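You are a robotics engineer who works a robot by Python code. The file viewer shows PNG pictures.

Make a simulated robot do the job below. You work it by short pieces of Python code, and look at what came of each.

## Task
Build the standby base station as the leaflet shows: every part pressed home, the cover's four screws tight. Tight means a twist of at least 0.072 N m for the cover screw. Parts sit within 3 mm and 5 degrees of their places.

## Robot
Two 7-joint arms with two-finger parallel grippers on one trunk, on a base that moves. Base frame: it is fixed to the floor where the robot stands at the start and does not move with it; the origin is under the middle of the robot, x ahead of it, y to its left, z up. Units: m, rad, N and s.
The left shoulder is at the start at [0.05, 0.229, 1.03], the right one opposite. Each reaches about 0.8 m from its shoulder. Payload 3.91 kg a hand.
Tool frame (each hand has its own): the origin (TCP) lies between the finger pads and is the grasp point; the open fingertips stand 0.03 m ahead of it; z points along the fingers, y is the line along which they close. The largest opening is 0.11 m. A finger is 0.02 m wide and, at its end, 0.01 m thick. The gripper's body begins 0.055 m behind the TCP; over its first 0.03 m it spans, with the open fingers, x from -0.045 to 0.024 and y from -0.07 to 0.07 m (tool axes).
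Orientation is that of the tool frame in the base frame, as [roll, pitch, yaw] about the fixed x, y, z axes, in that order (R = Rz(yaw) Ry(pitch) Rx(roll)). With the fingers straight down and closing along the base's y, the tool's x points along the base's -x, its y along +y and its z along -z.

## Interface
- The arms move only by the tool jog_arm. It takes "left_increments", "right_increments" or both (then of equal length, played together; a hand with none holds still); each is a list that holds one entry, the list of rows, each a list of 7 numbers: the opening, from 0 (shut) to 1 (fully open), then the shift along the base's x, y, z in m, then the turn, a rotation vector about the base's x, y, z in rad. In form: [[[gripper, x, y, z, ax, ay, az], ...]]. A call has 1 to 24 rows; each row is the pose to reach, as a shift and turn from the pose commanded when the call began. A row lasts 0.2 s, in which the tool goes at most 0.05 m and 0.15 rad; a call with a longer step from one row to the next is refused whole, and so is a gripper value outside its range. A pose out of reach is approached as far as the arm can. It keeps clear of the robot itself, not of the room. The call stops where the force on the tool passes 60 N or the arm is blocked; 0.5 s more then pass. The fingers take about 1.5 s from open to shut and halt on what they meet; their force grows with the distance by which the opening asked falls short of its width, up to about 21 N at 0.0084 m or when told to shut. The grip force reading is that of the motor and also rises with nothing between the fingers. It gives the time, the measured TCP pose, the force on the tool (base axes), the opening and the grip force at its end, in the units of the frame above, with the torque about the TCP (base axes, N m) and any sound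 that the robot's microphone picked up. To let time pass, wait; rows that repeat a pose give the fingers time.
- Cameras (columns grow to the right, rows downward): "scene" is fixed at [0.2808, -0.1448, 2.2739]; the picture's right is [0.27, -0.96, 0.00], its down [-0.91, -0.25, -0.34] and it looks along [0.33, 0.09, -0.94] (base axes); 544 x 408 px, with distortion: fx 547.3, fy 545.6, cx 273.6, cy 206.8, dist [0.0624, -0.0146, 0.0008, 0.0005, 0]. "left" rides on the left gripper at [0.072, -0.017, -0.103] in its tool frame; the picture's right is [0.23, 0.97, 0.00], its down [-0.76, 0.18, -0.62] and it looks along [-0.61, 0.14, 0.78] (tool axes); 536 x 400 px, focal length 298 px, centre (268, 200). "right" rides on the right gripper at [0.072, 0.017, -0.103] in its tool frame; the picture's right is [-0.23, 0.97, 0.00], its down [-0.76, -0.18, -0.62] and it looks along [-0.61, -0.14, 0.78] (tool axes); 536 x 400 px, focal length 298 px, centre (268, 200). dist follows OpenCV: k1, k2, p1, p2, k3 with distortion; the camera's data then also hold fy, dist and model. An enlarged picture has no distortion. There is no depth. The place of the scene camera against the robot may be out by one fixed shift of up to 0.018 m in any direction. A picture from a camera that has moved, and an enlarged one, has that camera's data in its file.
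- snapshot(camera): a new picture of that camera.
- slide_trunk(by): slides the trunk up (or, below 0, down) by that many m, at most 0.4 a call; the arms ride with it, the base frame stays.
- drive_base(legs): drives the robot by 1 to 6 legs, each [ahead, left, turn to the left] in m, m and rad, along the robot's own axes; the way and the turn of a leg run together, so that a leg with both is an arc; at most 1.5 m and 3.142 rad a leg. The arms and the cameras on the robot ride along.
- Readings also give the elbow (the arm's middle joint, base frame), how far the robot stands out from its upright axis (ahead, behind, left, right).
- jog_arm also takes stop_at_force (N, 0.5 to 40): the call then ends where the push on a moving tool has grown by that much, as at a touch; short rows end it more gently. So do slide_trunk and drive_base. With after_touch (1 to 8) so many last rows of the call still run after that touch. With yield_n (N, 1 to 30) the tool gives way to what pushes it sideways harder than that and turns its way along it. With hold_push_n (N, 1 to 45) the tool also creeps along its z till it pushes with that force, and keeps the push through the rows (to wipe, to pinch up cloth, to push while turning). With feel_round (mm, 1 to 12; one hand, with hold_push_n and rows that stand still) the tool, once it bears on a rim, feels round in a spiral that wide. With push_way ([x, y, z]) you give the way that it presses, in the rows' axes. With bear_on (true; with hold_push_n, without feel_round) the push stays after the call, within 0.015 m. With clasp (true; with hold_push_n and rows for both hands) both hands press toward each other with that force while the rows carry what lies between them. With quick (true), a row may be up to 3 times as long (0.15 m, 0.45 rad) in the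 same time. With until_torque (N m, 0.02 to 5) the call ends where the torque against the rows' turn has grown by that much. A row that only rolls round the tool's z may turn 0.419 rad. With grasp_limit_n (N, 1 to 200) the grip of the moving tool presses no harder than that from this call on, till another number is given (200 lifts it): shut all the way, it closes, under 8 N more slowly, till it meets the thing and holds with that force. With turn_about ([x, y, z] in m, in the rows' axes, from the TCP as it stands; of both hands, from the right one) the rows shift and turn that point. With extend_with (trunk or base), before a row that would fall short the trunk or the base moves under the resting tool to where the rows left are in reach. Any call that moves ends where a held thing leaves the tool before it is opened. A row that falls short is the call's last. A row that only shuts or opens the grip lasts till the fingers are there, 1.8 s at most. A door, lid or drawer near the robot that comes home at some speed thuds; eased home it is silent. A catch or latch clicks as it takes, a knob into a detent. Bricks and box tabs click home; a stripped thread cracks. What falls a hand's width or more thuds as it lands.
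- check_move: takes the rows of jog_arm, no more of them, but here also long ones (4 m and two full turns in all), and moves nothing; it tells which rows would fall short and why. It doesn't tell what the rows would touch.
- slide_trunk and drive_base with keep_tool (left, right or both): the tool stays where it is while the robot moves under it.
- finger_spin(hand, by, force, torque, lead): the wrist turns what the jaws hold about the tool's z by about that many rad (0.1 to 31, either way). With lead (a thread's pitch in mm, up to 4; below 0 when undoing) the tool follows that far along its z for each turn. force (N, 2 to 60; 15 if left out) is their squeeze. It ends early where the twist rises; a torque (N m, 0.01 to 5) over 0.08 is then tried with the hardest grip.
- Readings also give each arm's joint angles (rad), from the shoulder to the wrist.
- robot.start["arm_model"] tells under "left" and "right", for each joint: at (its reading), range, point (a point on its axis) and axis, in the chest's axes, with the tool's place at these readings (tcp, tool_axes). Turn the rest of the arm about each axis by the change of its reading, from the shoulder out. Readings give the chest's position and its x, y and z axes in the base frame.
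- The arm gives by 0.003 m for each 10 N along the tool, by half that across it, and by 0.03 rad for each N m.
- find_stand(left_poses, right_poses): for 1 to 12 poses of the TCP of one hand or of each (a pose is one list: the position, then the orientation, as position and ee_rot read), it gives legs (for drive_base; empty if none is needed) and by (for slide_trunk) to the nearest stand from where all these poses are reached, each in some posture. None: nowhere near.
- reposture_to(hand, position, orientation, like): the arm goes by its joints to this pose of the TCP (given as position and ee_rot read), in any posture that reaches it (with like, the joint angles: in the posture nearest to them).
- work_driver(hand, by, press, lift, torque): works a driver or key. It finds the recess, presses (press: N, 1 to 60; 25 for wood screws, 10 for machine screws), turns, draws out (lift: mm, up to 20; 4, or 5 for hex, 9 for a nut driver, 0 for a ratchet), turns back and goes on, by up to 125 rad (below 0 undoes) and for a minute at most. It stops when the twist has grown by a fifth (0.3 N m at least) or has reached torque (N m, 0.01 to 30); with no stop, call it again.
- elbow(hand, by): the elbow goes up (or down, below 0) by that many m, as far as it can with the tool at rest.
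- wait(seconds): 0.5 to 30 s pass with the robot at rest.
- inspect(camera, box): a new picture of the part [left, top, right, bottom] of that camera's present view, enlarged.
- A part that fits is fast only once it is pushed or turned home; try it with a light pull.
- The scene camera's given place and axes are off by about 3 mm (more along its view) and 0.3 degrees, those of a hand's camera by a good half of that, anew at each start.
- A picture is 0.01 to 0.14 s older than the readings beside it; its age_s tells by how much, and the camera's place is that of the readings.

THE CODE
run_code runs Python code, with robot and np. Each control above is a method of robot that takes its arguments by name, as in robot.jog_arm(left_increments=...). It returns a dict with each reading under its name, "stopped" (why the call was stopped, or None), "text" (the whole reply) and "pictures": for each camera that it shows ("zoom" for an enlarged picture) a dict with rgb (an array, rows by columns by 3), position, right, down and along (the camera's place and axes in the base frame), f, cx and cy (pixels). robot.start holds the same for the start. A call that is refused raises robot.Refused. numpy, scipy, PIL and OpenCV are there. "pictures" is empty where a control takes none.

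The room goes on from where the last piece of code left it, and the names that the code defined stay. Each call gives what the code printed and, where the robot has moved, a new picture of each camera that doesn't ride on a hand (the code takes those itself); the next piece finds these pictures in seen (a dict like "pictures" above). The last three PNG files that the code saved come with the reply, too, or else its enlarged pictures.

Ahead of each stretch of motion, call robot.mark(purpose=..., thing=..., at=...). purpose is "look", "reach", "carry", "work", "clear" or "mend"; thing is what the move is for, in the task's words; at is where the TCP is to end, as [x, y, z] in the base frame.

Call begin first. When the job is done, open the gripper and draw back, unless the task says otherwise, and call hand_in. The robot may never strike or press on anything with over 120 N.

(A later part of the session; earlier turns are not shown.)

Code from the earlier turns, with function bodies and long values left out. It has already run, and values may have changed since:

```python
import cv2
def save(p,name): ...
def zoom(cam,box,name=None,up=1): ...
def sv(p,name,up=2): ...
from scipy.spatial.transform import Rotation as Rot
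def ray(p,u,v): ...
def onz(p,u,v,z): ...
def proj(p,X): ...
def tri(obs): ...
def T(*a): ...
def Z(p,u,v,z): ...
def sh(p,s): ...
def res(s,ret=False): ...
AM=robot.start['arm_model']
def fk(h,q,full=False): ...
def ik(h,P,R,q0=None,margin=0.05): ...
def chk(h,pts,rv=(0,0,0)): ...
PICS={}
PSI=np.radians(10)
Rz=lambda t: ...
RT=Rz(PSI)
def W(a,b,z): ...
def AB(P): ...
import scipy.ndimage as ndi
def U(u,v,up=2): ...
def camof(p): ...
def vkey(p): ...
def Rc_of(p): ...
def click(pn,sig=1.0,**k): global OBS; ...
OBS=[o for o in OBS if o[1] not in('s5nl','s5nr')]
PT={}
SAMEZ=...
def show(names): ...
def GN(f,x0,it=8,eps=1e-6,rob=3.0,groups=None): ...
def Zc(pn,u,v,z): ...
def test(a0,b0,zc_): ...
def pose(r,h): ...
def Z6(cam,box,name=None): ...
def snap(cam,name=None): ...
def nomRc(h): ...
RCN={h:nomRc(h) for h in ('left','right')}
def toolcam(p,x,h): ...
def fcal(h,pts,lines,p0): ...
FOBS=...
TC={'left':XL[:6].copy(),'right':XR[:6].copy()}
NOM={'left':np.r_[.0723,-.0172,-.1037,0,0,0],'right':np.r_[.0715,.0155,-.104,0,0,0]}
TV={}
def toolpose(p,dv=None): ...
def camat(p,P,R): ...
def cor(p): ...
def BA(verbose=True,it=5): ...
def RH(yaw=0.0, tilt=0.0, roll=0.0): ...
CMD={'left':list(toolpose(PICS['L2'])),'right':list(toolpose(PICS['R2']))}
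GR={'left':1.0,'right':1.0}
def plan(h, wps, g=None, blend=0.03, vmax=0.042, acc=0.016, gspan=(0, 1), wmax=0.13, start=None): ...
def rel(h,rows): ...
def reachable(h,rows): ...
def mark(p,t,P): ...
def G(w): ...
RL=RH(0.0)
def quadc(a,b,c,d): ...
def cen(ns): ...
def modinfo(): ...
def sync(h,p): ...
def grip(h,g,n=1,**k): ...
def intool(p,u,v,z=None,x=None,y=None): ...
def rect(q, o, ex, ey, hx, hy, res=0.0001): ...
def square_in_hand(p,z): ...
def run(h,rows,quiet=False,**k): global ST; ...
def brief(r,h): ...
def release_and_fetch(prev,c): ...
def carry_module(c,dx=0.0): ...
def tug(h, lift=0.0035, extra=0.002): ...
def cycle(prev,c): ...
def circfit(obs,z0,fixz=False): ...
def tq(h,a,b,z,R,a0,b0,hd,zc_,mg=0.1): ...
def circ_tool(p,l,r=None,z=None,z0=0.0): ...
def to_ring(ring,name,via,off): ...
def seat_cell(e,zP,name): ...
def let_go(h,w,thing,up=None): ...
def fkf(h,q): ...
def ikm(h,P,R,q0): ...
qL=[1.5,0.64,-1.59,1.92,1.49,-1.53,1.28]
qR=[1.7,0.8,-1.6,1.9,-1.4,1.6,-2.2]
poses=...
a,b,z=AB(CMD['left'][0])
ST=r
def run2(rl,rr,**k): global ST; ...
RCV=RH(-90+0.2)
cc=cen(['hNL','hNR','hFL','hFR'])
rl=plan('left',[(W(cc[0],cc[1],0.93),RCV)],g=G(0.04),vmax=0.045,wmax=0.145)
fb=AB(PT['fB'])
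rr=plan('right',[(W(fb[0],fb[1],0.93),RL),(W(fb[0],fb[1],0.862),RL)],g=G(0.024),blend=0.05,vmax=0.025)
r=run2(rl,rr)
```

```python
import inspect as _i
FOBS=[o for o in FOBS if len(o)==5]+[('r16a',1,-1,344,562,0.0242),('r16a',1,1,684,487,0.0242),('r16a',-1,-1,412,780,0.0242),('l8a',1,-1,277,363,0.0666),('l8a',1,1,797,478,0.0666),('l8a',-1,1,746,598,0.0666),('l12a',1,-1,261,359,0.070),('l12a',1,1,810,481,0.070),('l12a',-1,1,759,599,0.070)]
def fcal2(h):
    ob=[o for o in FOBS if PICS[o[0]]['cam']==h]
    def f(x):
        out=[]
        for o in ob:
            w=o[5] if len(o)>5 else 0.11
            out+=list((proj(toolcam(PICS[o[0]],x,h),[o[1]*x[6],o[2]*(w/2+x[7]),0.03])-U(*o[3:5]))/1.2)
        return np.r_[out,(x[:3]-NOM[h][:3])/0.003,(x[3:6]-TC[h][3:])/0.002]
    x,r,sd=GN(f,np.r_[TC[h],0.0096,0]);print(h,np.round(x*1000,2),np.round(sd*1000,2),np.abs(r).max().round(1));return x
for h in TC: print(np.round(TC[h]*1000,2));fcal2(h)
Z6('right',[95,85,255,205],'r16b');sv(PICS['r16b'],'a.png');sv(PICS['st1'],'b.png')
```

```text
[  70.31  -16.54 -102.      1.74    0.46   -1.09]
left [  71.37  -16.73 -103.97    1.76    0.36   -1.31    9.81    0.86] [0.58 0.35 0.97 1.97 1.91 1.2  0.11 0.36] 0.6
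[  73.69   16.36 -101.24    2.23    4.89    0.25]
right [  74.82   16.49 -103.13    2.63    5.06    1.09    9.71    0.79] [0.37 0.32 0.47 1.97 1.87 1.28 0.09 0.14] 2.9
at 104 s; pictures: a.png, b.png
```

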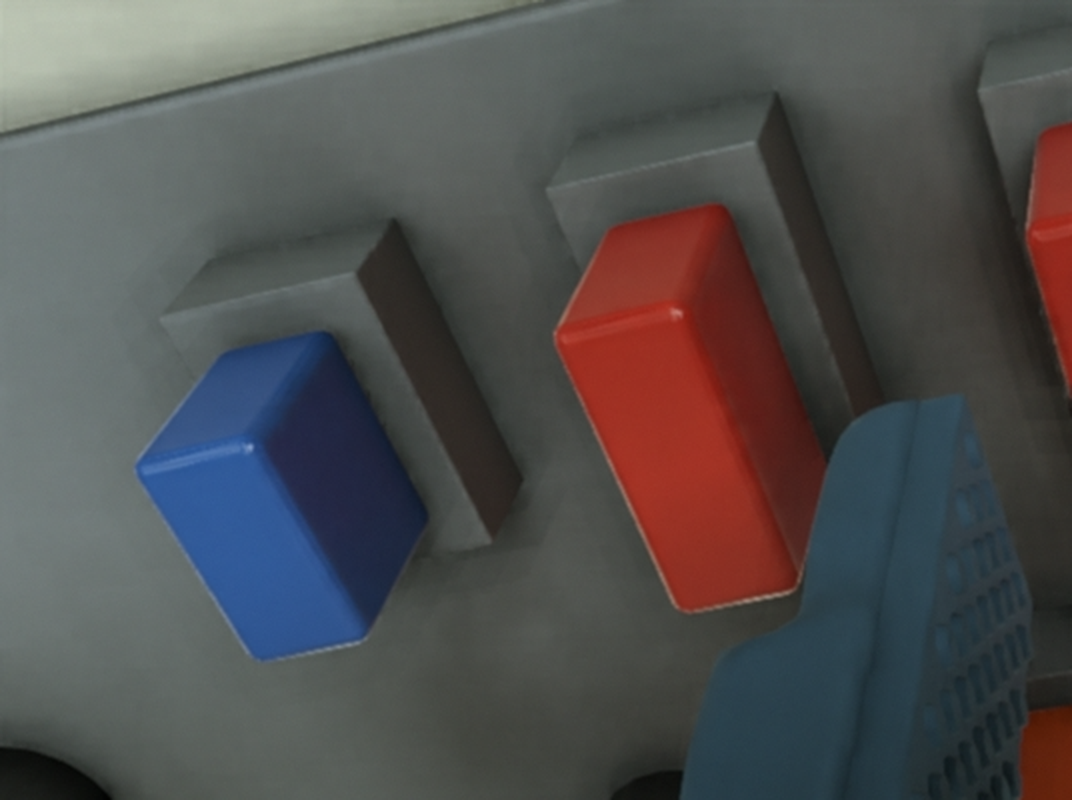

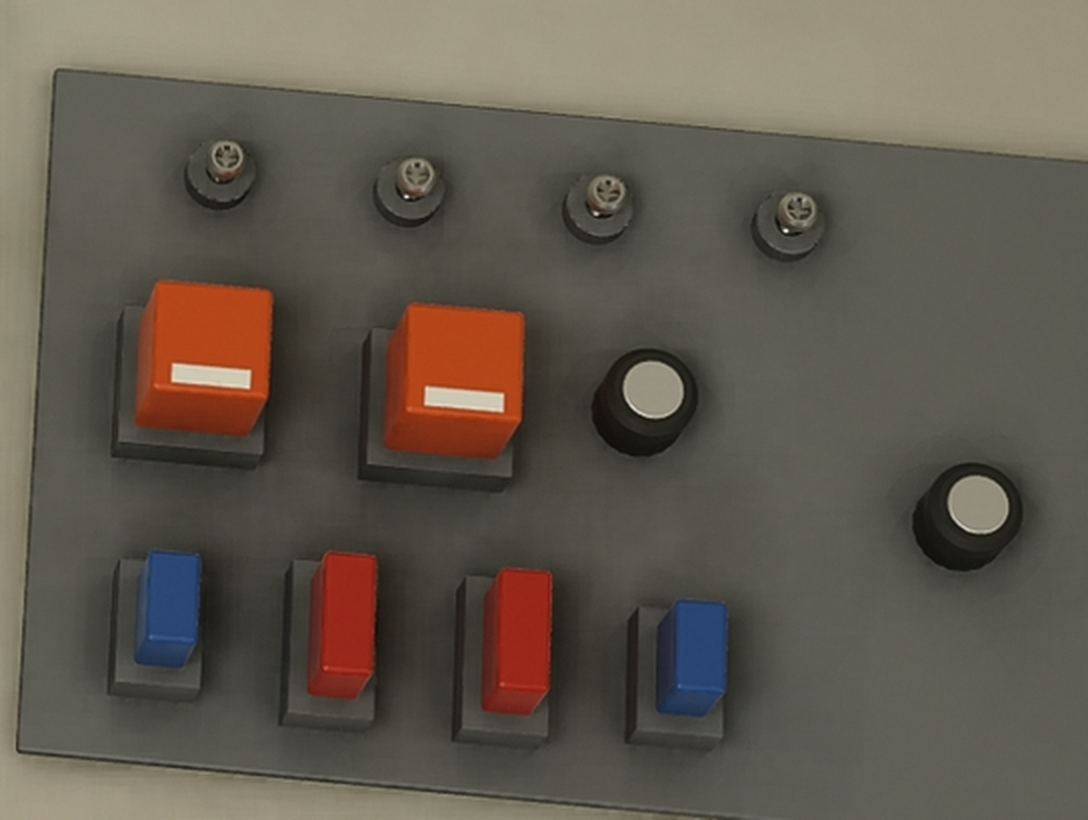

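```python
FOBS=[(*o[:5],(o[5] if len(o)>5 else 0.11)+0.0016) for o in FOBS]
click('r16a',1.3,hBnl=(583,206),hBnr=(360,259),hAnr=(826,193),hAnl=(1064,138),hCnl=(136,308),fB=quadc((408,398),(541,370),(613,671),(487,697)))
click('r16b',1.3,hCnl=(757,143),hCnr=(548,189),hDnl=(356,273),hDnr=(162,320),hDfl=(492,543),hBnr=(978,92),fC=quadc((557,336),(680,308),(797,592),(680,615)),fD=quadc((136,467),(249,443),(364,639),(257,663)))
click('R16',0.6,trNL=(752,76),kB=(177,444),fA=quadc((650,219),(697,210),(700,283),(659,290)))
click('st1',0.8,trFL=(56,70),trNL=(18,751),hAnl=(108,680),hAnr=(201,686),hBnl=(280,710),hBnr=(374,717),hCnl=(454,728),hCnr=(549,735),hDnl=(627,731),hDnr=(723,738),hDfl=(639,606),
 fA=quadc((151,550),(203,553),(197,641),(146,637)),fB=quadc((326,551),(379,555),(374,674),(322,670)),fC=quadc((501,568),(553,571),(550,690),(497,686)),fD=quadc((678,600),(729,603),(726,690),(675,687)),
 eA=(211,377),eB=(464,399),kA=(653,390),kB=(978,505),wA=(227,159),wB=(417,175),wC=(608,192),wD=(799,210))
OBS=[o for o in OBS if not(o[1] in('fA','fB','fC','fD') and o[0] in('zr','zt','r1a'))]
SAMEZ+=[['fA','fB','fC','fD'],['h'+c+k for c in 'ABCD' for k in('nl','nr','fl')]]
BA()
for g in (SAMEZ[0],SAMEZ[1],SAMEZ[-2],SAMEZ[-1],['eA','eB','kA','kB','wA','wB','wC','wD','trNL','t1','t5','k1','k2']): show([n for n in g if n in PT])
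P,R=toolpose(PICS['r16a']);print(AB(P)*1000,AB(Rot.from_matrix(R@RL.T).as_rotvec())*1000)
print([np.round(Zc('r16a',u,v,PT['fB'][2])*1000,1) for u,v in ((408,398),(541,370),(613,671),(487,697))])
print([np.round(Zc('r16b',u,v,PT['fB'][2])*1000,1) for u,v in ((136,467),(249,443),(364,639),(257,663))])
```

```text
rms 0.54 scene [-7.6  7.6  6.4 -3.9  1.2 -3.6] FW 9.76
left [  71.31  -16.71 -103.9     1.79    0.22   -1.52] sd [0.23 0.21 0.25 1.31 1.09 0.87]
right [  74.89   16.71 -103.      1.75    4.05    0.31] sd [0.27 0.26 0.28 1.64 1.44 1.08]
bad [('L6', 's2nl', [-0.3, -3.4]), ('st1', 'hCnl', [2.9, -0.4]), ('st1', 'hDnl', [3.0, -0.7])] finger 2.1
pFL [846.3  57.1 899. ]; pNL [742.3  57.2 899. ]; pFR [ 846.3 -279.   899. ]; pNR [ 742.  -278.7  899. ]; 
f1n [665.9  39.1 818.5]; f1f [682.8  39.2 818.5]; f2n [668.3   1.2 818.5]; f2f [680.2   1.1 818.5]; f3n [668.2 -36.9 818.5]; f3f [680.3 -36.9 818.5]; f4n [665.7 -74.9 818.5]; f4f [682.7 -75.  818.5]; r1l [ 677.1 -114.9  818.5]; r1r [ 677.2 -131.1  818.5]; r1n [ 666.2 -122.9  818.5]; r2l [ 677.1 -162.9  818.5]; r2r [ 677.  -178.9  818.5]; r2n [ 666.  -170.8  818.5]; 
fA [ 685.6 -371.9  816.5]; fB [ 685.1 -412.2  816.4]; fC [ 685.4 -452.3  816.4]; fD [ 685.3 -492.5  816.4]; 
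hAnl [ 670.3 -361.4  795. ]; hAnr [ 670.4 -381.7  795.1]; hBnl [ 666.8 -401.5  795. ]; hBnr [ 667.  -421.8  795. ]; hCnl [ 666.7 -441.8  795.1]; hCnr [ 666.8 -462.   795. ]; hDnl [ 670.  -481.5  795.1]; hDnr [ 670.5 -502.1  795. ]; hDfl [ 700.  -482.4  795. ]; 
eA [ 735.9 -377.2  825.2]; eB [ 736.1 -435.4  825.2]; kA [ 751.1 -483.6  800.5]; kB [ 730.1 -559.4  800.5]; wA [ 800.1 -382.3  797.6]; wB [ 800.2 -427.2  797.6]; wC [ 800.3 -472.3  797.6]; wD [ 800.4 -517.4  797.6]; trNL [ 655.3 -342.4  781.4]; t1 [729.7  19.2 805.8]; t5 [ 729.6 -149.   805.9]; k1 [ 673.6 -218.8  817.6]; k2 [ 673.8 -263.2  817.6]; 
[ 685.2647 -409.8447  863.1578] [-2.1986 -4.3115  2.9483]
[array([ 671.3, -417.4,  816.4]), array([ 671.4, -406.6,  816.4]), array([ 699.5, -406.6,  816.4]), array([ 699.6, -417.9,  816.4])]
[array([ 674.8, -497.7,  816.4]), array([ 674.9, -487.1,  816.4]), array([ 695.8, -487. ,  816.4]), array([ 696. , -497.9,  816.4])]
at 104 s; pictures: none, as the robot has not moved
```

```python
def shift(h,d): CMD[h][0]=CMD[h][0]+d
def settle(h,p,gain=1.0): # takes the commanded pose to be where the tool was seen
    P,R=toolpose(p);CMD[h][0]=CMD[h][0]+gain*(P-CMD[h][0])
settle('right',PICS['r16a'])
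RR=Rot.from_rotvec(W(0.001,0.002,-0.002)).as_matrix()@RL
tgt=W(0.6853,-0.412,0.8334)
rows=plan('right',[(tgt,RR)],g=G(0.018),acc=0.01);rows+=[(0.0,tgt,RR)]
r=run('right',rows)
Z6('right',[208,60,328,180],'r17a');sv(PICS['r17a'],'a.png')
SOCK={i:cen(['f%dn'%i,'f%df'%i]) for i in range(1,5)};print(SOCK)
def carry_small(name,S,zh,zc=0.885):
    P,R=CMD['right'];a,b,z=AB(P);mark('carry',name,W(S[0],S[1],zh-0.015))
    rows=plan('right',[(W(a,b,zc+0.005),None),(W(S[0],S[1],max(zc,zh)+0.012),None),(W(S[0],S[1],zh),None)],blend=[0.025,0.012])
    return run('right',rows)
if 0.009<r['right_gripper_width']<0.012:
    r=carry_small('red fuse',SOCK[1],0.875)
    snap('right','R18');Z6('right',[208,60,328,180],'r18a');sv(PICS['R18'],'b.png');sv(PICS['r18a'],'c.png')
```

```text
right abz [ 684.7 -412.2  832.5] cmd [ 685.3 -412.   833.4] rot err [-2. -6.  5.] F [0.1 0.6 0.8] T [ 0.04 -0.03  0.  ] w 0.0115 gf 20.4  
{1: array([0.6743, 0.0391, 0.8185]), 2: array([0.6742, 0.0012, 0.8185]), 3: array([ 0.6742, -0.0369,  0.8185]), 4: array([ 0.6742, -0.075 ,  0.8185])}
right abz [673.2  39.4 873.9] cmd [674.3  39.1 875. ] rot err [-4.  3.  5.] F [-1.   0.4  0.2] T [-0.01 -0.03 -0.03] w 0.0114 gf 21.4
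at 109 s; pictures: scene, a.png, b.png, c.png
```

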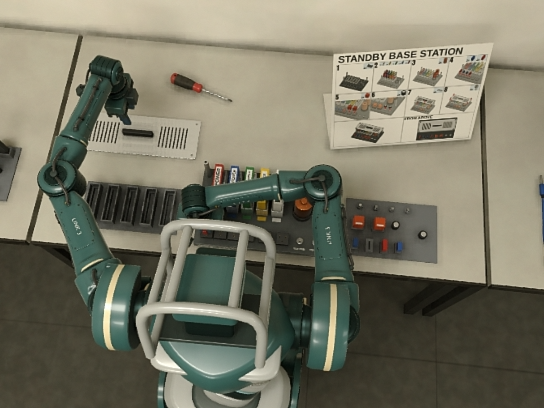

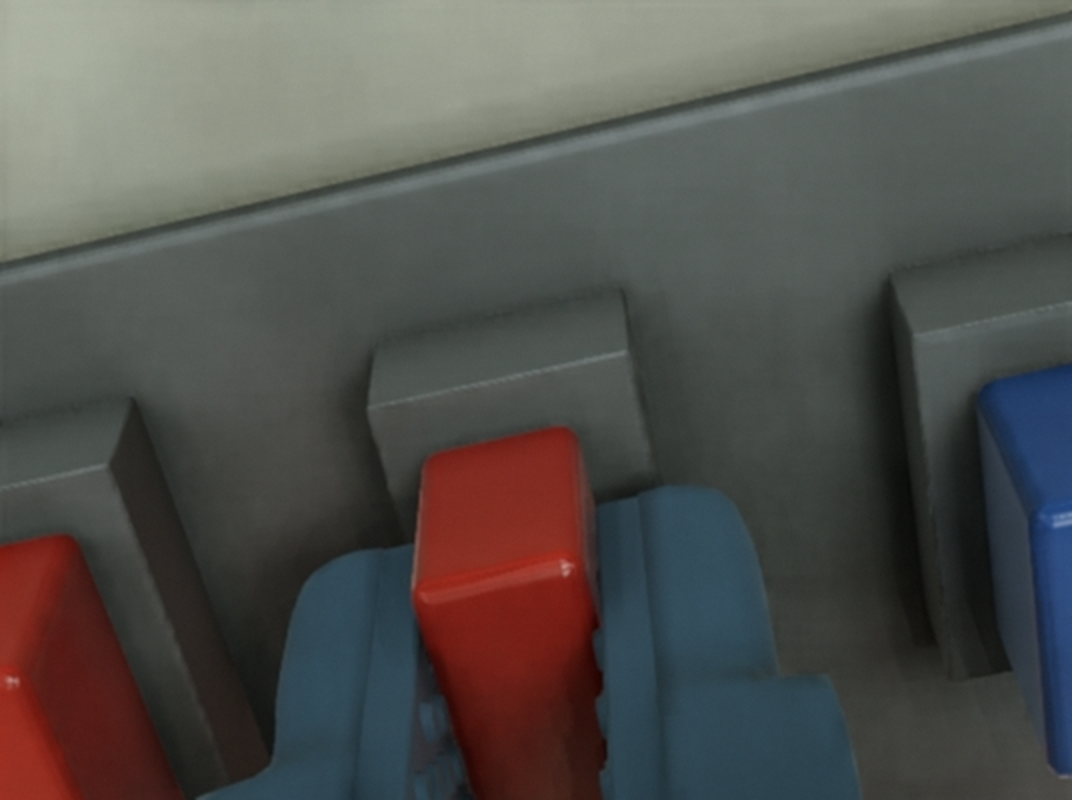

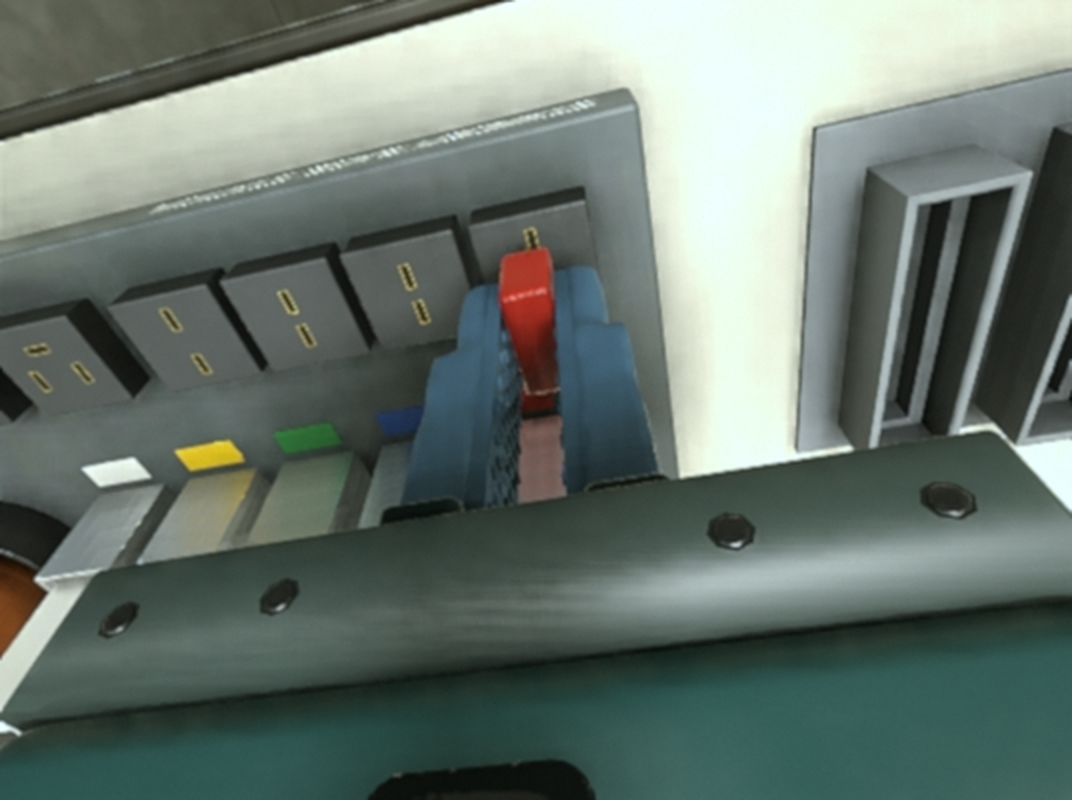

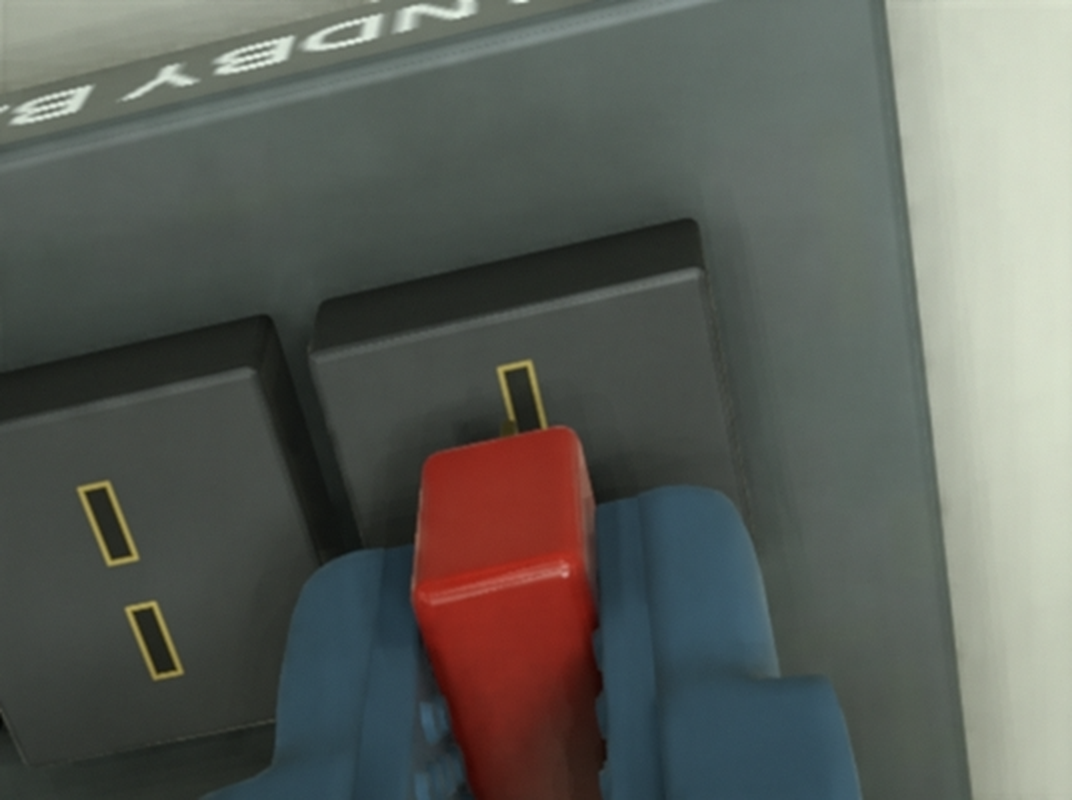

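```python
SLOTS=['f1n','f1f','f2n','f2f','f3n','f3f','f4n','f4f','r1l','r1r','r1n','r2l','r2r','r2n']
EA,EB=RT[:,0],RT[:,1]
def auto_slots(pn,names=SLOTS,sig=0.4,verbose=True):
    global OBS
    p=PICS[pn];q=cor(p);found={}
    for n in names:
        u,v=proj(q,PT[n]);H_,W_=p['rgb'].shape[:2]
        if not(12<u<W_-12 and 12<v<H_-12): continue
        tr=n in('r1n','r2n');im,xs,ys=rect(q,PT[n],EB if tr else EA,EA if tr else EB,0.0058,0.0036,0.00008)
        f=im.astype(float);g=np.minimum(f[...,0],f[...,1]*1.15)-f[...,2];g=g-np.median(g);mx=np.percentile(g,97)
        if mx<18: continue
        lab,k=ndi.label(g>0.45*mx);sz=ndi.sum(g>0.45*mx,lab,range(1,k+1));m=ndi.binary_fill_holes(lab==1+np.argmax(sz));i,j=np.nonzero(m)
        L,Wd=np.ptp(xs[i]),np.ptp(ys[j]);fill=m.sum()*0.00008**2/max(L*Wd,1e-12)
        if not(0.0068<L<0.0088 and 0.0024<Wd<0.0042 and fill>0.8): continue
        X=PT[n]+xs[i].mean()*(EB if tr else EA)+ys[j].mean()*(EA if tr else EB);found[n]=(proj(q,X),L,Wd)
    OBS=[o for o in OBS if not(o[0]==pn and o[1] in found)]+[(pn,n,*v[0],sig) for n,v in found.items()]
    if verbose: print(pn,{n:(round(v[1]*1000,1),round(v[2]*1000,1)) for n,v in found.items()})
    return list(found)
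Z6('right',[100,95,290,195],'r18b');Z6('right',[0,130,140,215],'r18c')
for pn in ('r18a','r18b','r18c','l1a','l1b','sb3','sb4'): auto_slots(pn)
click('r17a',1.3,hBnl=(628,351),hBnr=(368,408),hAnr=(914,335),hCnl=(109,466))
click('R18',0.6,t5=(116,472),t4=(210,455),t3=(308,438),rkNR=(814,127),rkFR=(797,450))
BA()
show(SLOTS[:8])
for pn in('r17a','r18a'):
    P,R=toolpose(PICS[pn]);print(pn,AB(P)*1000,AB(Rot.from_matrix(R@RL.T).as_rotvec())*1000)
P,R=toolpose(PICS['r17a']);print('fuse top in tool',(W(*AB(PT['fB']))-P)@R*1000,'holder top',(PT['hBnl']-P)@R*1000)
zt_=((PT['fB']-P)@R)[2]
print([np.round(intool(PICS['r18a'],u,v,z=zt_)*1000,2) for u,v in((414,597),(572,563))])
for z in (0.036,0.038,0.040):print([np.round(intool(PICS['r18a'],u,v,z=z)*1000,2) for u,v in((423,457),(575,423))])
for z in (0.044,0.047,0.050):print(np.round(intool(PICS['r18a'],510,421,z=z)*1000,2))
```

```text
r18a {'f2n': (np.float64(7.9), np.float64(3.2)), 'f2f': (np.float64(8.0), np.float64(3.2))}
r18b {'f2n': (np.float64(8.0), np.float64(3.2)), 'f2f': (np.float64(8.1), np.float64(3.3)), 'f3n': (np.float64(8.0), np.float64(3.3)), 'f3f': (np.float64(8.1), np.float64(3.3))}
r18c {'f4n': (np.float64(8.0), np.float64(3.1)), 'f4f': (np.float64(8.0), np.float64(3.2)), 'r1l': (np.float64(7.9), np.float64(3.3)), 'r1r': (np.float64(7.9), np.float64(3.3)), 'r1n': (np.float64(8.0), np.float64(3.1))}
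l1a {'f4n': (np.float64(8.3), np.float64(3.4)), 'f4f': (np.float64(8.2), np.float64(3.4)), 'r1l': (np.float64(8.2), np.float64(3.4)), 'r1r': (np.float64(8.3), np.float64(3.4)), 'r1n': (np.float64(8.2), np.float64(3.4)), 'r2l': (np.float64(8.2), np.float64(3.4)), 'r2r': (np.float64(8.2), np.float64(3.4)), 'r2n': (np.float64(8.2), np.float64(3.4))}
l1b {'f1n': (np.float64(8.2), np.float64(3.4)), 'f1f': (np.float64(8.2), np.float64(3.4)), 'f2n': (np.float64(8.2), np.float64(3.4)), 'f2f': (np.float64(8.2), np.float64(3.4)), 'f3n': (np.float64(8.2), np.float64(3.4)), 'f3f': (np.float64(8.2), np.float64(3.4))}
sb3 {'f1n': (np.float64(8.6), np.float64(3.8)), 'f1f': (np.float64(8.5), np.float64(3.8)), 'f2n': (np.float64(8.6), np.float64(3.8)), 'f2f': (np.float64(8.6), np.float64(3.8)), 'f3n': (np.float64(8.6), np.float64(3.8)), 'f3f': (np.float64(8.5), np.float64(3.8)), 'f4n': (np.float64(8.6), np.float64(3.8)), 'f4f': (np.float64(8.5), np.float64(3.7)), 'r1l': (np.float64(8.6), np.float64(3.7)), 'r1r': (np.float64(8.6), np.float64(3.7)), 'r1n': (np.float64(8.6), np.float64(3.8))}
sb4 {'r1l': (np.float64(8.5), np.float64(3.8)), 'r1r': (np.float64(8.6), np.float64(3.8)), 'r1n': (np.float64(8.5), np.float64(3.8)), 'r2l': (np.float64(8.6), np.float64(3.8)), 'r2r': (np.float64(8.6), np.float64(3.8)), 'r2n': (np.float64(8.5), np.float64(3.8))}
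rms 0.53 scene [-8.   7.2  6.6 -4.2  1.5 -3.7] FW 9.76
left [  71.26  -16.66 -103.9     2.13    0.08   -1.64] sd [0.22 0.19 0.24 1.26 1.01 0.81]
right [  74.94   16.72 -102.99    1.4     4.03    0.37] sd [0.25 0.21 0.27 1.47 1.13 0.89]
bad [('L6', 's2nl', [-0.3, -3.4]), ('st1', 'hBnl', [2.9, 0.3]), ('st1', 'hCnl', [3.0, -0.5]), ('st1', 'hDnl', [2.9, -0.7])] finger 2.1
f1n [665.7  39.2 818.8]; f1f [682.6  39.2 818.8]; f2n [668.1   1.2 818.8]; f2f [680.1   1.2 818.8]; f3n [668.  -36.7 818.8]; f3f [680.  -36.7 818.8]; f4n [665.6 -74.7 818.8]; f4f [682.5 -74.8 818.8]; 
r17a [ 684.7463 -412.4729  832.1658] [-0.8912 -3.6751  2.7374]
r18a [673.5491  38.8378 874.2302] [-1.8715  4.3831  3.2028]
fuse top in tool [-0.2819  0.3343 15.4638] holder top [18.0642 10.9077 36.7372]
[array([13.19, -5.73, 15.46]), array([13.27,  5.14, 15.46])]
[array([13.75, -5.85, 36.  ]), array([13.81,  5.84, 36.  ])]
[array([12.87, -6.18, 38.  ]), array([12.93,  5.68, 38.  ])]
[array([11.99, -6.5 , 40.  ]), array([12.05,  5.52, 40.  ])]
[11.61  0.28 44.  ]
[10.32 -0.06 47.  ]
[ 9.03 -0.39 50.  ]
at 109 s; pictures: 194_zoom.png, 195_zoom.png
```

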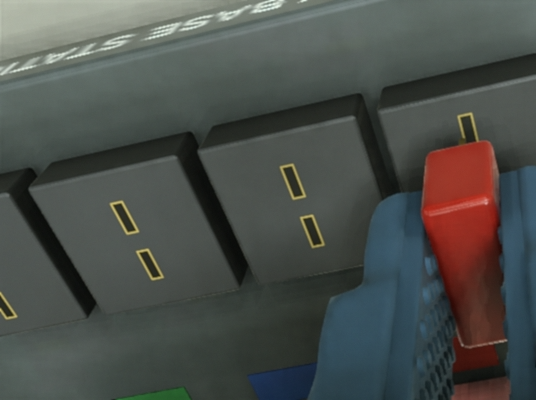

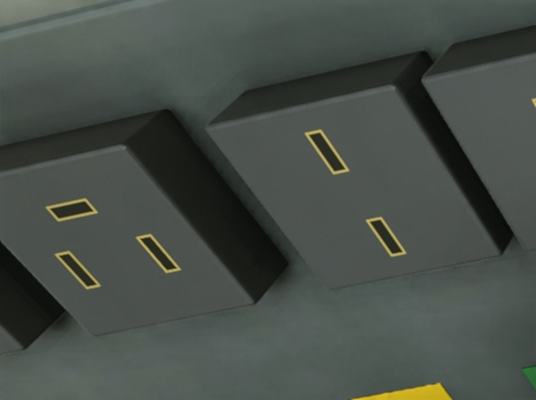

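```python
cnt=[0]
def locate(pns,extra=()):
    # tool pose of one view from its marked points, the model held fixed
    ob=[o for o in OBS if o[0] in pns];p0=PICS[pns[0]];h=p0['cam'];P0,R0=pose(p0['st'],h);Rn=RCN[h]@Rot.from_rotvec(NOM[h][3:]).as_matrix();CR=Rc_of(p0)
    def f(x):
        P=P0+x[:3];R=Rot.from_rotvec(x[3:]).as_matrix()@R0;out=[x[:3]/.0008,x[3:]/.001,(P+R@NOM[h][:3]-p0['position'])/.001,Rot.from_matrix(CR.T@R@Rn).as_rotvec()/.001]
        for pn in pns:
            o=[k for k in ob if k[0]==pn]
            if o: out.append(((proj(camat(PICS[pn],P,R),[PT[k[1]] for k in o])-[k[2:4] for k in o])/np.array([k[4] for k in o])[:,None]).ravel())
        return np.concatenate(out)
    x,r,sd=GN(f,np.zeros(6),4);TV[vkey(p0)]=x;P,R=toolpose(p0)
    print('seen',np.round(AB(P)*1000,2),'rot',np.round(AB(Rot.from_matrix(R@RL.T).as_rotvec())*1000,1),'n',len(ob),'rms',np.round(np.sqrt(np.mean(r**2)),2),'sd',np.round(sd[:3]*1000,2))
    return P,R
def look_slots(keep=False):
    global OBS
    cnt[0]+=1;pns=[]
    for i,box in enumerate([[110,95,300,237],[0,110,150,222],[260,40,450,182],[400,20,536,122]]):
        pn='v%d_%d'%(cnt[0],i);Z6('right',box,pn);pns.append(pn);auto_slots(pn,sig=0.6,verbose=False)
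    P,R=locate(pns)
    if not keep: OBS=[o for o in OBS if o[0] not in pns]
    return P,R
SOCK={i:cen(['f%dn'%i,'f%df'%i]) for i in range(1,5)}
def aim(P,R,tip,S,dz,dR=None):
    # shift that puts the held tip over S, dz above it
    R2=R if dR is None else dR@R
    return W(S[0],S[1],S[2]+dz)-(P+R2@np.array(tip))
tip=np.array([-0.00045,0.0,0.046])
P,R=toolpose(PICS['r18a']);dR=Rot.from_rotvec(W(0.001,-0.005,-0.003)).as_matrix()
d=aim(P,R,tip,SOCK[1],0.002,dR);print(AB(d)*1000)
r=run('right',plan('right',[(CMD['right'][0]+d,dR@CMD['right'][1])],acc=0.004))
P,R=look_slots(True);print('left to go',AB(aim(P,R,tip,SOCK[1],0))*1000)
sv(Z6('right',[222,100,312,168]),'a.png',1.5)
```

```text
[ 0.1128  0.4192 -7.4492]
right abz [673.1  37.7 867.1] cmd [674.4  39.6 867.6] rot err [-4. -2. -2.] F [ 0.6 -0.   0.1] T [ 0.01 -0.01 -0.01] w 0.0114 gf 21.5  
seen [673.5   38.22 867.11] rot [-1.5 -4.5 -6.5] n 10 rms 0.3 sd [0.12 0.09 0.18]
left to go [-0.0111  1.0732 -2.3329]
at 110 s; pictures: scene, a.png
```

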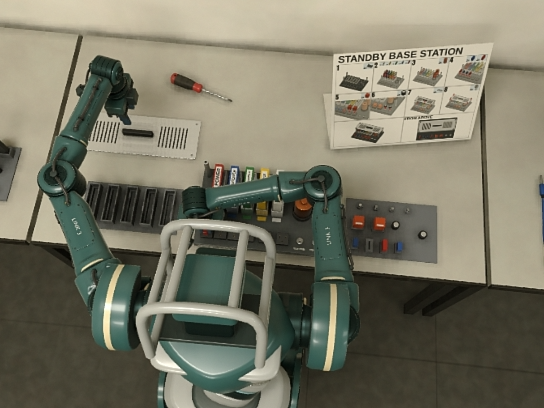

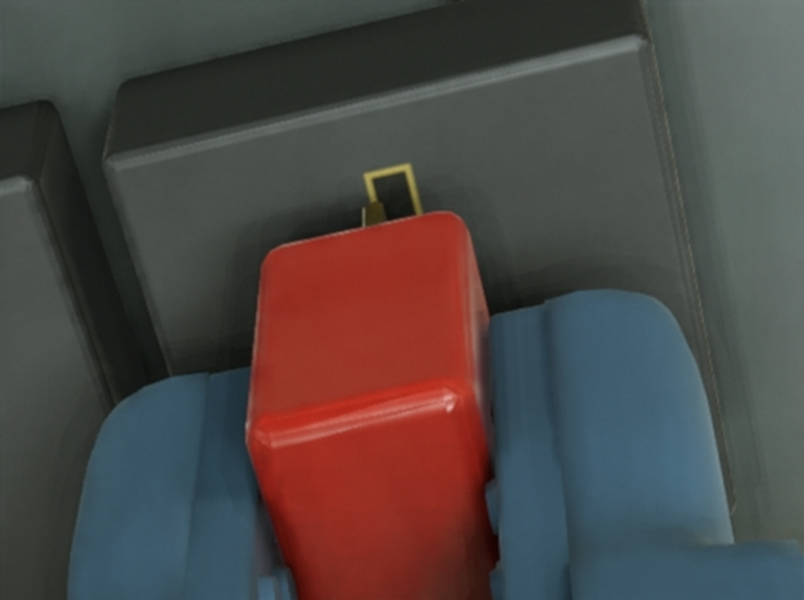

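```python
d=aim(P,R,tip,SOCK[1],0.001)
r=run('right',[(0.0,CMD['right'][0]+d,CMD['right'][1])])
P,R=look_slots();e=AB(aim(P,R,tip,SOCK[1],0));print('left to go',e*1000)
sv(Z6('right',[222,100,312,168]),'a.png',1.5)
```

```text
right abz [673.1  39.2 866.1] cmd [674.4  40.6 866.2] rot err [-6. -2. -2.] F [-0.1  0.3 -0.1] T [-0.03  0.02 -0.03] w 0.0114 gf 21.0  
seen [673.69  39.1  865.84] rot [-2.7 -5.8 -6.8] n 10 rms 0.37 sd [0.12 0.09 0.18]
left to go [-0.2642  0.2434 -1.0647]
at 111 s; pictures: scene, a.png
```

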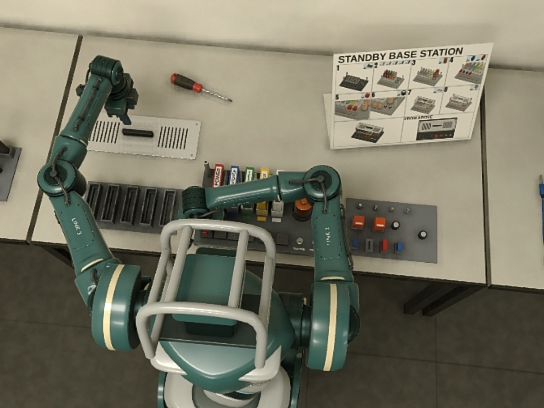

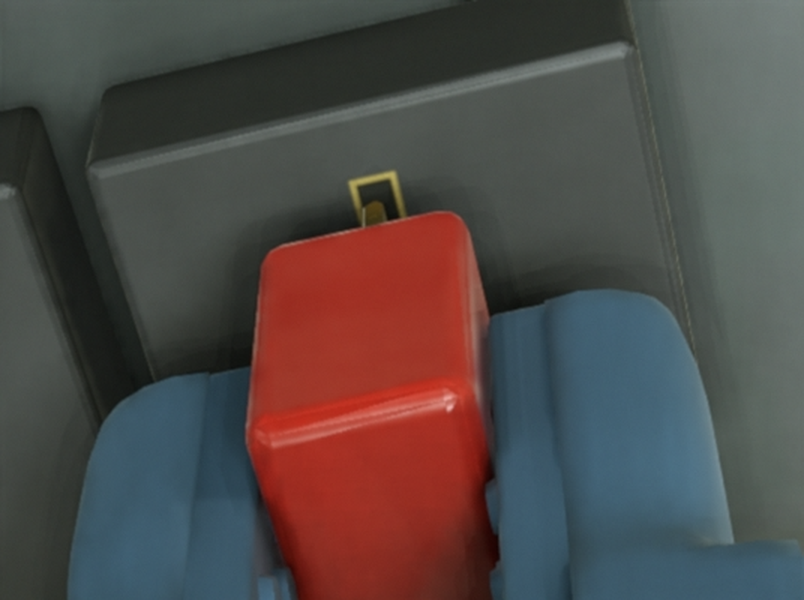

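```python
mark('work','red fuse',W(SOCK[1][0],SOCK[1][1],0.856))
P1=CMD['right'][0]+W(-0.00015,0.0002,0)
r=run('right',[(0.0,P1,CMD['right'][1])]*5,hold_push_n=15)
P,R=look_slots();print('tip',AB(aim(P,R,tip,SOCK[1],0))*1000)
sv(Z6('right',[222,100,312,168]),'a.png',1.5)
```

```text
right abz [674.1  38.2 856.3] cmd [674.3  40.9 853.7] rot err [-4. -5.  0.] F [ 0.2 -1.2  8.6] T [-0.03 -0.04  0.03] w 0.0114 gf 21.3  
seen [673.83  39.24 856.11] rot [-1.4 -6.9 -4.8] n 9 rms 0.42 sd [0.13 0.1  0.18]
tip [-0.4589  0.0453  8.6656]
at 112 s; pictures: scene, a.png
```

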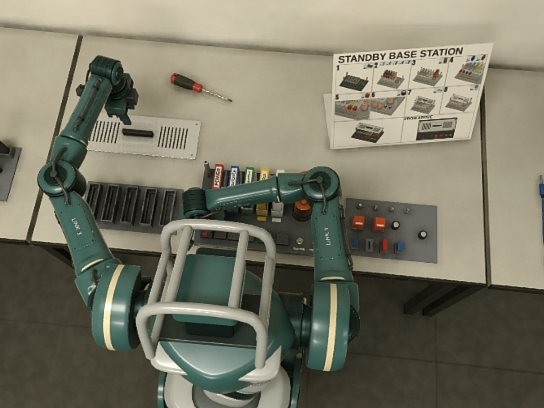

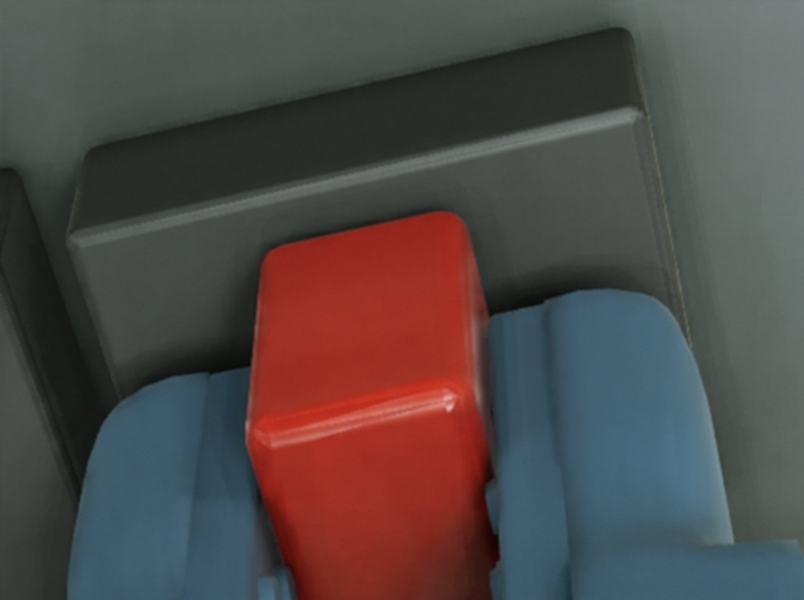

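```python
r=run('right',[(0.0,*CMD['right'])]*4,hold_push_n=20)
P,R=look_slots();print('tip',AB(aim(P,R,tip,SOCK[1],0))*1000)
sv(Z6('right',[222,100,312,168]),'a.png',1.5)
```

```text
right abz [673.   39.9 853.4] cmd [674.3  40.9 846.6] rot err [-1. -5.  0.] F [-0.4 -3.5 22.6] T [-0.11  0.08  0.02] w 0.0114 gf 21.2  ['heard: snap']
seen [673.71  39.27 854.64] rot [-0.3 -8.1 -4.4] n 9 rms 0.46 sd [0.13 0.1  0.18]
tip [-0.3922 -0.0319 10.1381]
at 113 s; pictures: scene, a.png
```

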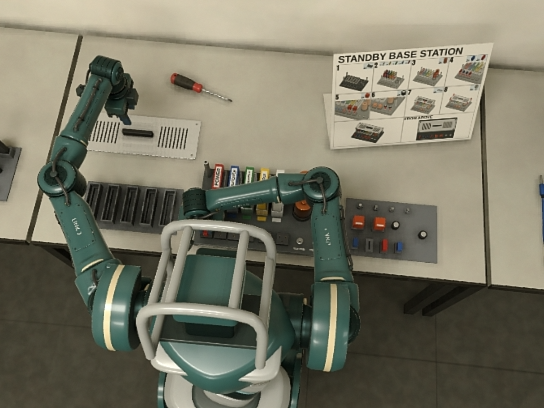

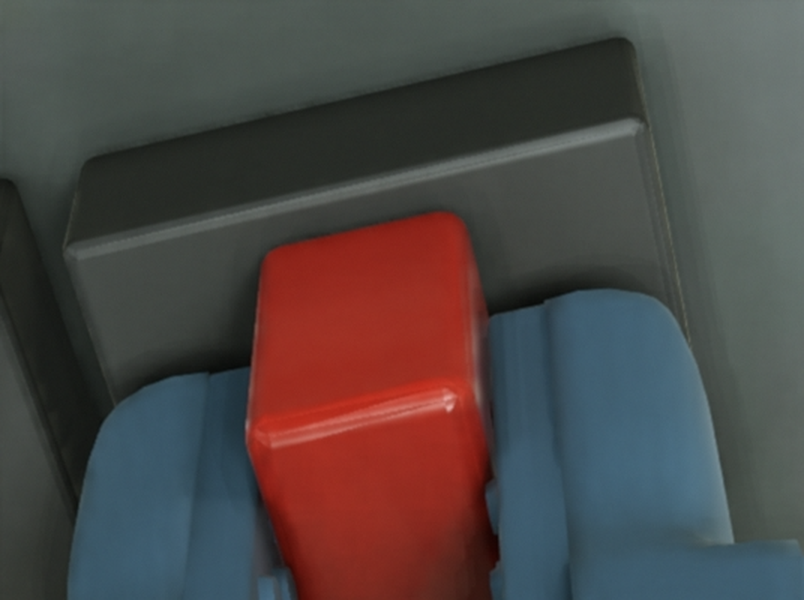

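```python
def boxv(c,L,Wd,Hh,r=0.0006):
    V=[]
    for sx in(-1,1):
        for sy in(-1,1):
            for zz,sz in((0,-1),(-Hh,1)):
                k=np.array([sx*L/2,sy*Wd/2,zz])
                V+=[k+[0,-sy*r,sz*r],k+[-sx*r,0,sz*r],k+[-sx*r,-sy*r,0]]
    return c+np.array(V)@RT.T
DIM={'fA':(0.0215,0.0112,0.0205,'b'),'fD':(0.0215,0.0112,0.0205,'b'),'fB':(0.0285,0.0112,0.0205,'r'),'fC':(0.0285,0.0112,0.0205,'r')}
def cmask(p,c):
    f=np.asarray(p['rgb']).astype(float)
    if c=='b': return (f[...,2]-f[...,1]>0.22*f[...,2]+4)&(f[...,2]-f[...,0]>0.3*f[...,2])
    return f[...,0]-f[...,1]>0.33*f[...,0]+4
def auto_box(pn,names,sig=0.7):
    global OBS
    p=PICS[pn];q=cor(p);out={}
    for n in names:
        L,Wd,Hh,c=DIM[n];hull=cv2.convexHull(proj(q,boxv(PT[n],L,Wd,Hh)).astype(np.float32));mo=cv2.moments(hull);cx,cy=mo['m10']/mo['m00'],mo['m01']/mo['m00']
        H_,W_=p['rgb'].shape[:2]
        if not(0<cx<W_ and 0<cy<H_): continue
        lab,k=ndi.label(cmask(p,c));l=lab[int(cy),int(cx)]
        if l==0: continue
        m=ndi.binary_fill_holes(lab==l);i,j=np.nonzero(m);ar=m.sum()/mo['m00']
        if 0.93<ar<1.07 and i.min()>0 and j.min()>0 and i.max()<H_-1 and j.max()<W_-1:
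            d=np.array([j.mean()+.5-cx,i.mean()+.5-cy]);out[n]=(round(ar,3),np.round(d,1).tolist())
            OBS=[o for o in OBS if not(o[0]==pn and o[1]==n)]+[(pn,n,*(proj(q,PT[n])+d),sig)]
        else: out[n]=('no',round(ar,3))
    print(pn,out)
keep=list(OBS);auto_box('r16a',['fB']);auto_box('r16b',['fC','fD']);auto_box('r1a',list(DIM));auto_box('st1',list(DIM));OBS=keep
def unload_open(h,w,thing,k=0.00043):
    P,R=CMD[h];F=ST[h+'_force'][2];up=max(F,0)*k+0.001;z=ST[h+'_position'][2]
    mark('clear',thing,[P[0],P[1],z+0.04])
    r=run(h,[(GR[h],P+[0,0,up*0.6],R),(GR[h],P+[0,0,up],R),(G(w),P+[0,0,up],R)],quiet=True);brief(r,h)
    CMD[h][0]=CMD[h][0]+0.7*(np.array(r[h+'_position'])-CMD[h][0])*[0,0,1];return r
def to_tray(name,T,zh,w,R=None):
    P,R0=CMD['right'];a,b,z=AB(P);R=RR if R is None else R
    mark('reach',name,W(T[0],T[1],zh-0.028))
    return run('right',plan('right',[(W(a,b,0.897),R0),(W(T[0],T[1],0.895),R),(W(T[0],T[1],zh),R)],g=G(w),blend=[0.018,0.02],gspan=(0.3,0.8)))
def look_tray(names):
    global OBS
    cnt[0]+=1;pns=[]
    for i,box in enumerate([[168,55,368,205],[30,80,230,230],[290,25,490,175]]):
        pn='v%d_%d'%(cnt[0],i);Z6('right',box,pn);pns.append(pn);auto_box(pn,names)
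    P,R=locate(pns);OBS=[o for o in OBS if o[0] not in pns];sv(PICS[pns[0]],'a.png',1.5);return P,R
RR=Rot.from_rotvec(W(0.002,0.002,-0.003)).as_matrix()@RL
unload_open('right',0.021,'red fuse')
shift('right',W(0,-0.001,0))
r=to_tray('blue fuse',AB(PT['fA']),0.862,0.024)
P,R=look_tray(['fA','fC','fD'])
```

```text
r16a {'fB': (np.float64(0.991), [-0.6, 0.6])}
r16b {'fC': (np.float64(1.051), [0.2, -1.0]), 'fD': (np.float64(1.036), [-0.2, -0.7])}
r1a {'fA': (np.float64(0.965), [-1.4, 0.5]), 'fD': (np.float64(0.951), [-1.0, 0.2]), 'fB': (np.float64(1.061), [-1.0, 0.8]), 'fC': (np.float64(1.063), [-1.1, 0.1])}
st1 {'fA': ('no', np.float64(0.894)), 'fD': ('no', np.float64(0.838)), 'fB': ('no', np.float64(1.084)), 'fC': ('no', np.float64(1.084))}
right abz [672.6  39.3 855.2] cmd [674.3  40.9 857.3] rot err [-4. -5.  0.] F [-1.3  0.2  0.7] T [ 0.02 -0.   -0.02] w 0.021 gf 0.1  
right abz [ 685.6 -371.4  861.3] cmd [ 685.5 -371.8  862. ] rot err [-0. -0. -4.] F [ 0.7  0.4 -0.9] T [ 0.01 -0.01  0.01] w 0.0231 gf 0.0  
v5_0 {'fA': (np.float64(0.942), [-3.8, 1.1])}
v5_1 {'fC': (np.float64(1.053), [-0.6, 1.8]), 'fD': (np.float64(1.025), [-0.3, 1.5])}
v5_2 {}
seen [ 684.77 -370.85  861.88] rot [ 1.7  3.  -6.5] n 3 rms 0.74 sd [0.17 0.14 0.25]
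at 117 s; pictures: scene, a.png
```

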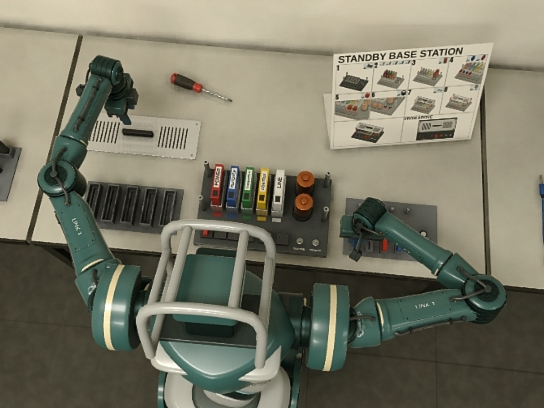

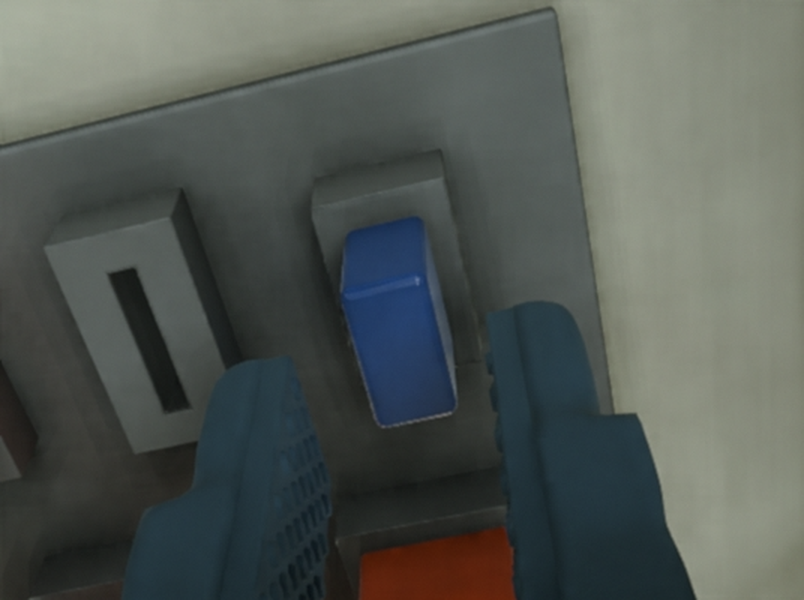

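```python
def c15(pn,sig=1.0,**k): click(pn,sig,**{n:(u*4/3,v*4/3) for n,(u,v) in k.items()})
c15('v5_0',1.0,hAnl=(444,175),hAnr=(312,208),hBnl=(172,217),hBnr=(46,247),trNL=(554,8));P,R=locate(['v5_0'])
def take_small(P,T,zg,w0):
    d=W(T[0],T[1],zg)-P;print('move',np.round(AB(d)*1000,1));assert np.linalg.norm(d[:2])<0.004
    tgt=CMD['right'][0]+d;R=CMD['right'][1]
    rows=plan('right',[(tgt,R)],g=G(w0),acc=0.01);rows+=[(0.0,tgt,R)]
    r=run('right',rows);cnt[0]+=1;p=Z6('right',[168,55,368,205],'g%d'%cnt[0]);Pg,Rg=toolpose(p)
    zz=0.5*(Pg[2]+zg);print('grasp',np.round(AB(Pg)*1000,1),'z used',round(zz*1000,1));return r,zz,Rg
def near_edge(p,c,z,hw):
    im,xs,ys=rect(toolcam(p,TC['right'],'right'),[0.012,0,z],[1,0,0],[0,1,0],0.012,hw,0.00005)
    m=cmask({'rgb':im},c);first=np.array([np.argmax(ndi.binary_opening(m[:,j],np.ones(12))) for j in range(m.shape[1])]);x=0.012+xs[first]
    return np.median(x),np.polyfit(ys,x,1)[0]
print('red fuse check',near_edge(PICS['r18a'],'r',0.0358,0.003))
r,zg,Rg=take_small(P,AB(PT['fA']),0.8330,0.018)
zb_=zg-0.7964
if 0.010<r['right_gripper_width']<0.012:
    r=carry_small('blue fuse',SOCK[2],0.8188+zb_+0.010+0.006)
    P,R=look_slots();p=Z6('right',[222,100,312,168]);print('near edge',near_edge(p,'b',zb_,0.003),zb_);sv(p,'a.png',1.5);sv(PICS['g%d'%(cnt[0]-1)],'b.png',1.5)
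```

```text
seen [ 684.72 -371.22  861.62] rot [ 1.5  3.  -6.2] n 5 rms 0.72 sd [0.17 0.11 0.41]
red fuse check (np.float64(0.01410000000000006), np.float64(0.0032786885245547066))
move [  0.8  -0.6 -28.6]
right abz [ 685.8 -372.6  834. ] cmd [ 686.3 -372.5  833.4] rot err [-1.  3.  0.] F [0.  0.8 0.5] T [-0.01  0.02 -0.01] w 0.0112 gf 20.3  
grasp [ 685.7 -372.8  834. ] z used 833.5
right abz [671.    2.5 873. ] cmd [674.1   1.2 871.9] rot err [1. 1. 0.] F [-0.3 -0.4 -0.5] T [-0.03  0.02  0.  ] w 0.0112 gf 21.2  
seen [671.43   2.19 872.99] rot [ 1.6  3.1 -2. ] n 10 rms 0.41 sd [0.12 0.1  0.19]
near edge (np.float64(0.011450000000000076), np.float64(-0.002323533396588519)) 0.037117331401659404
at 122 s; pictures: scene, a.png, b.png
```

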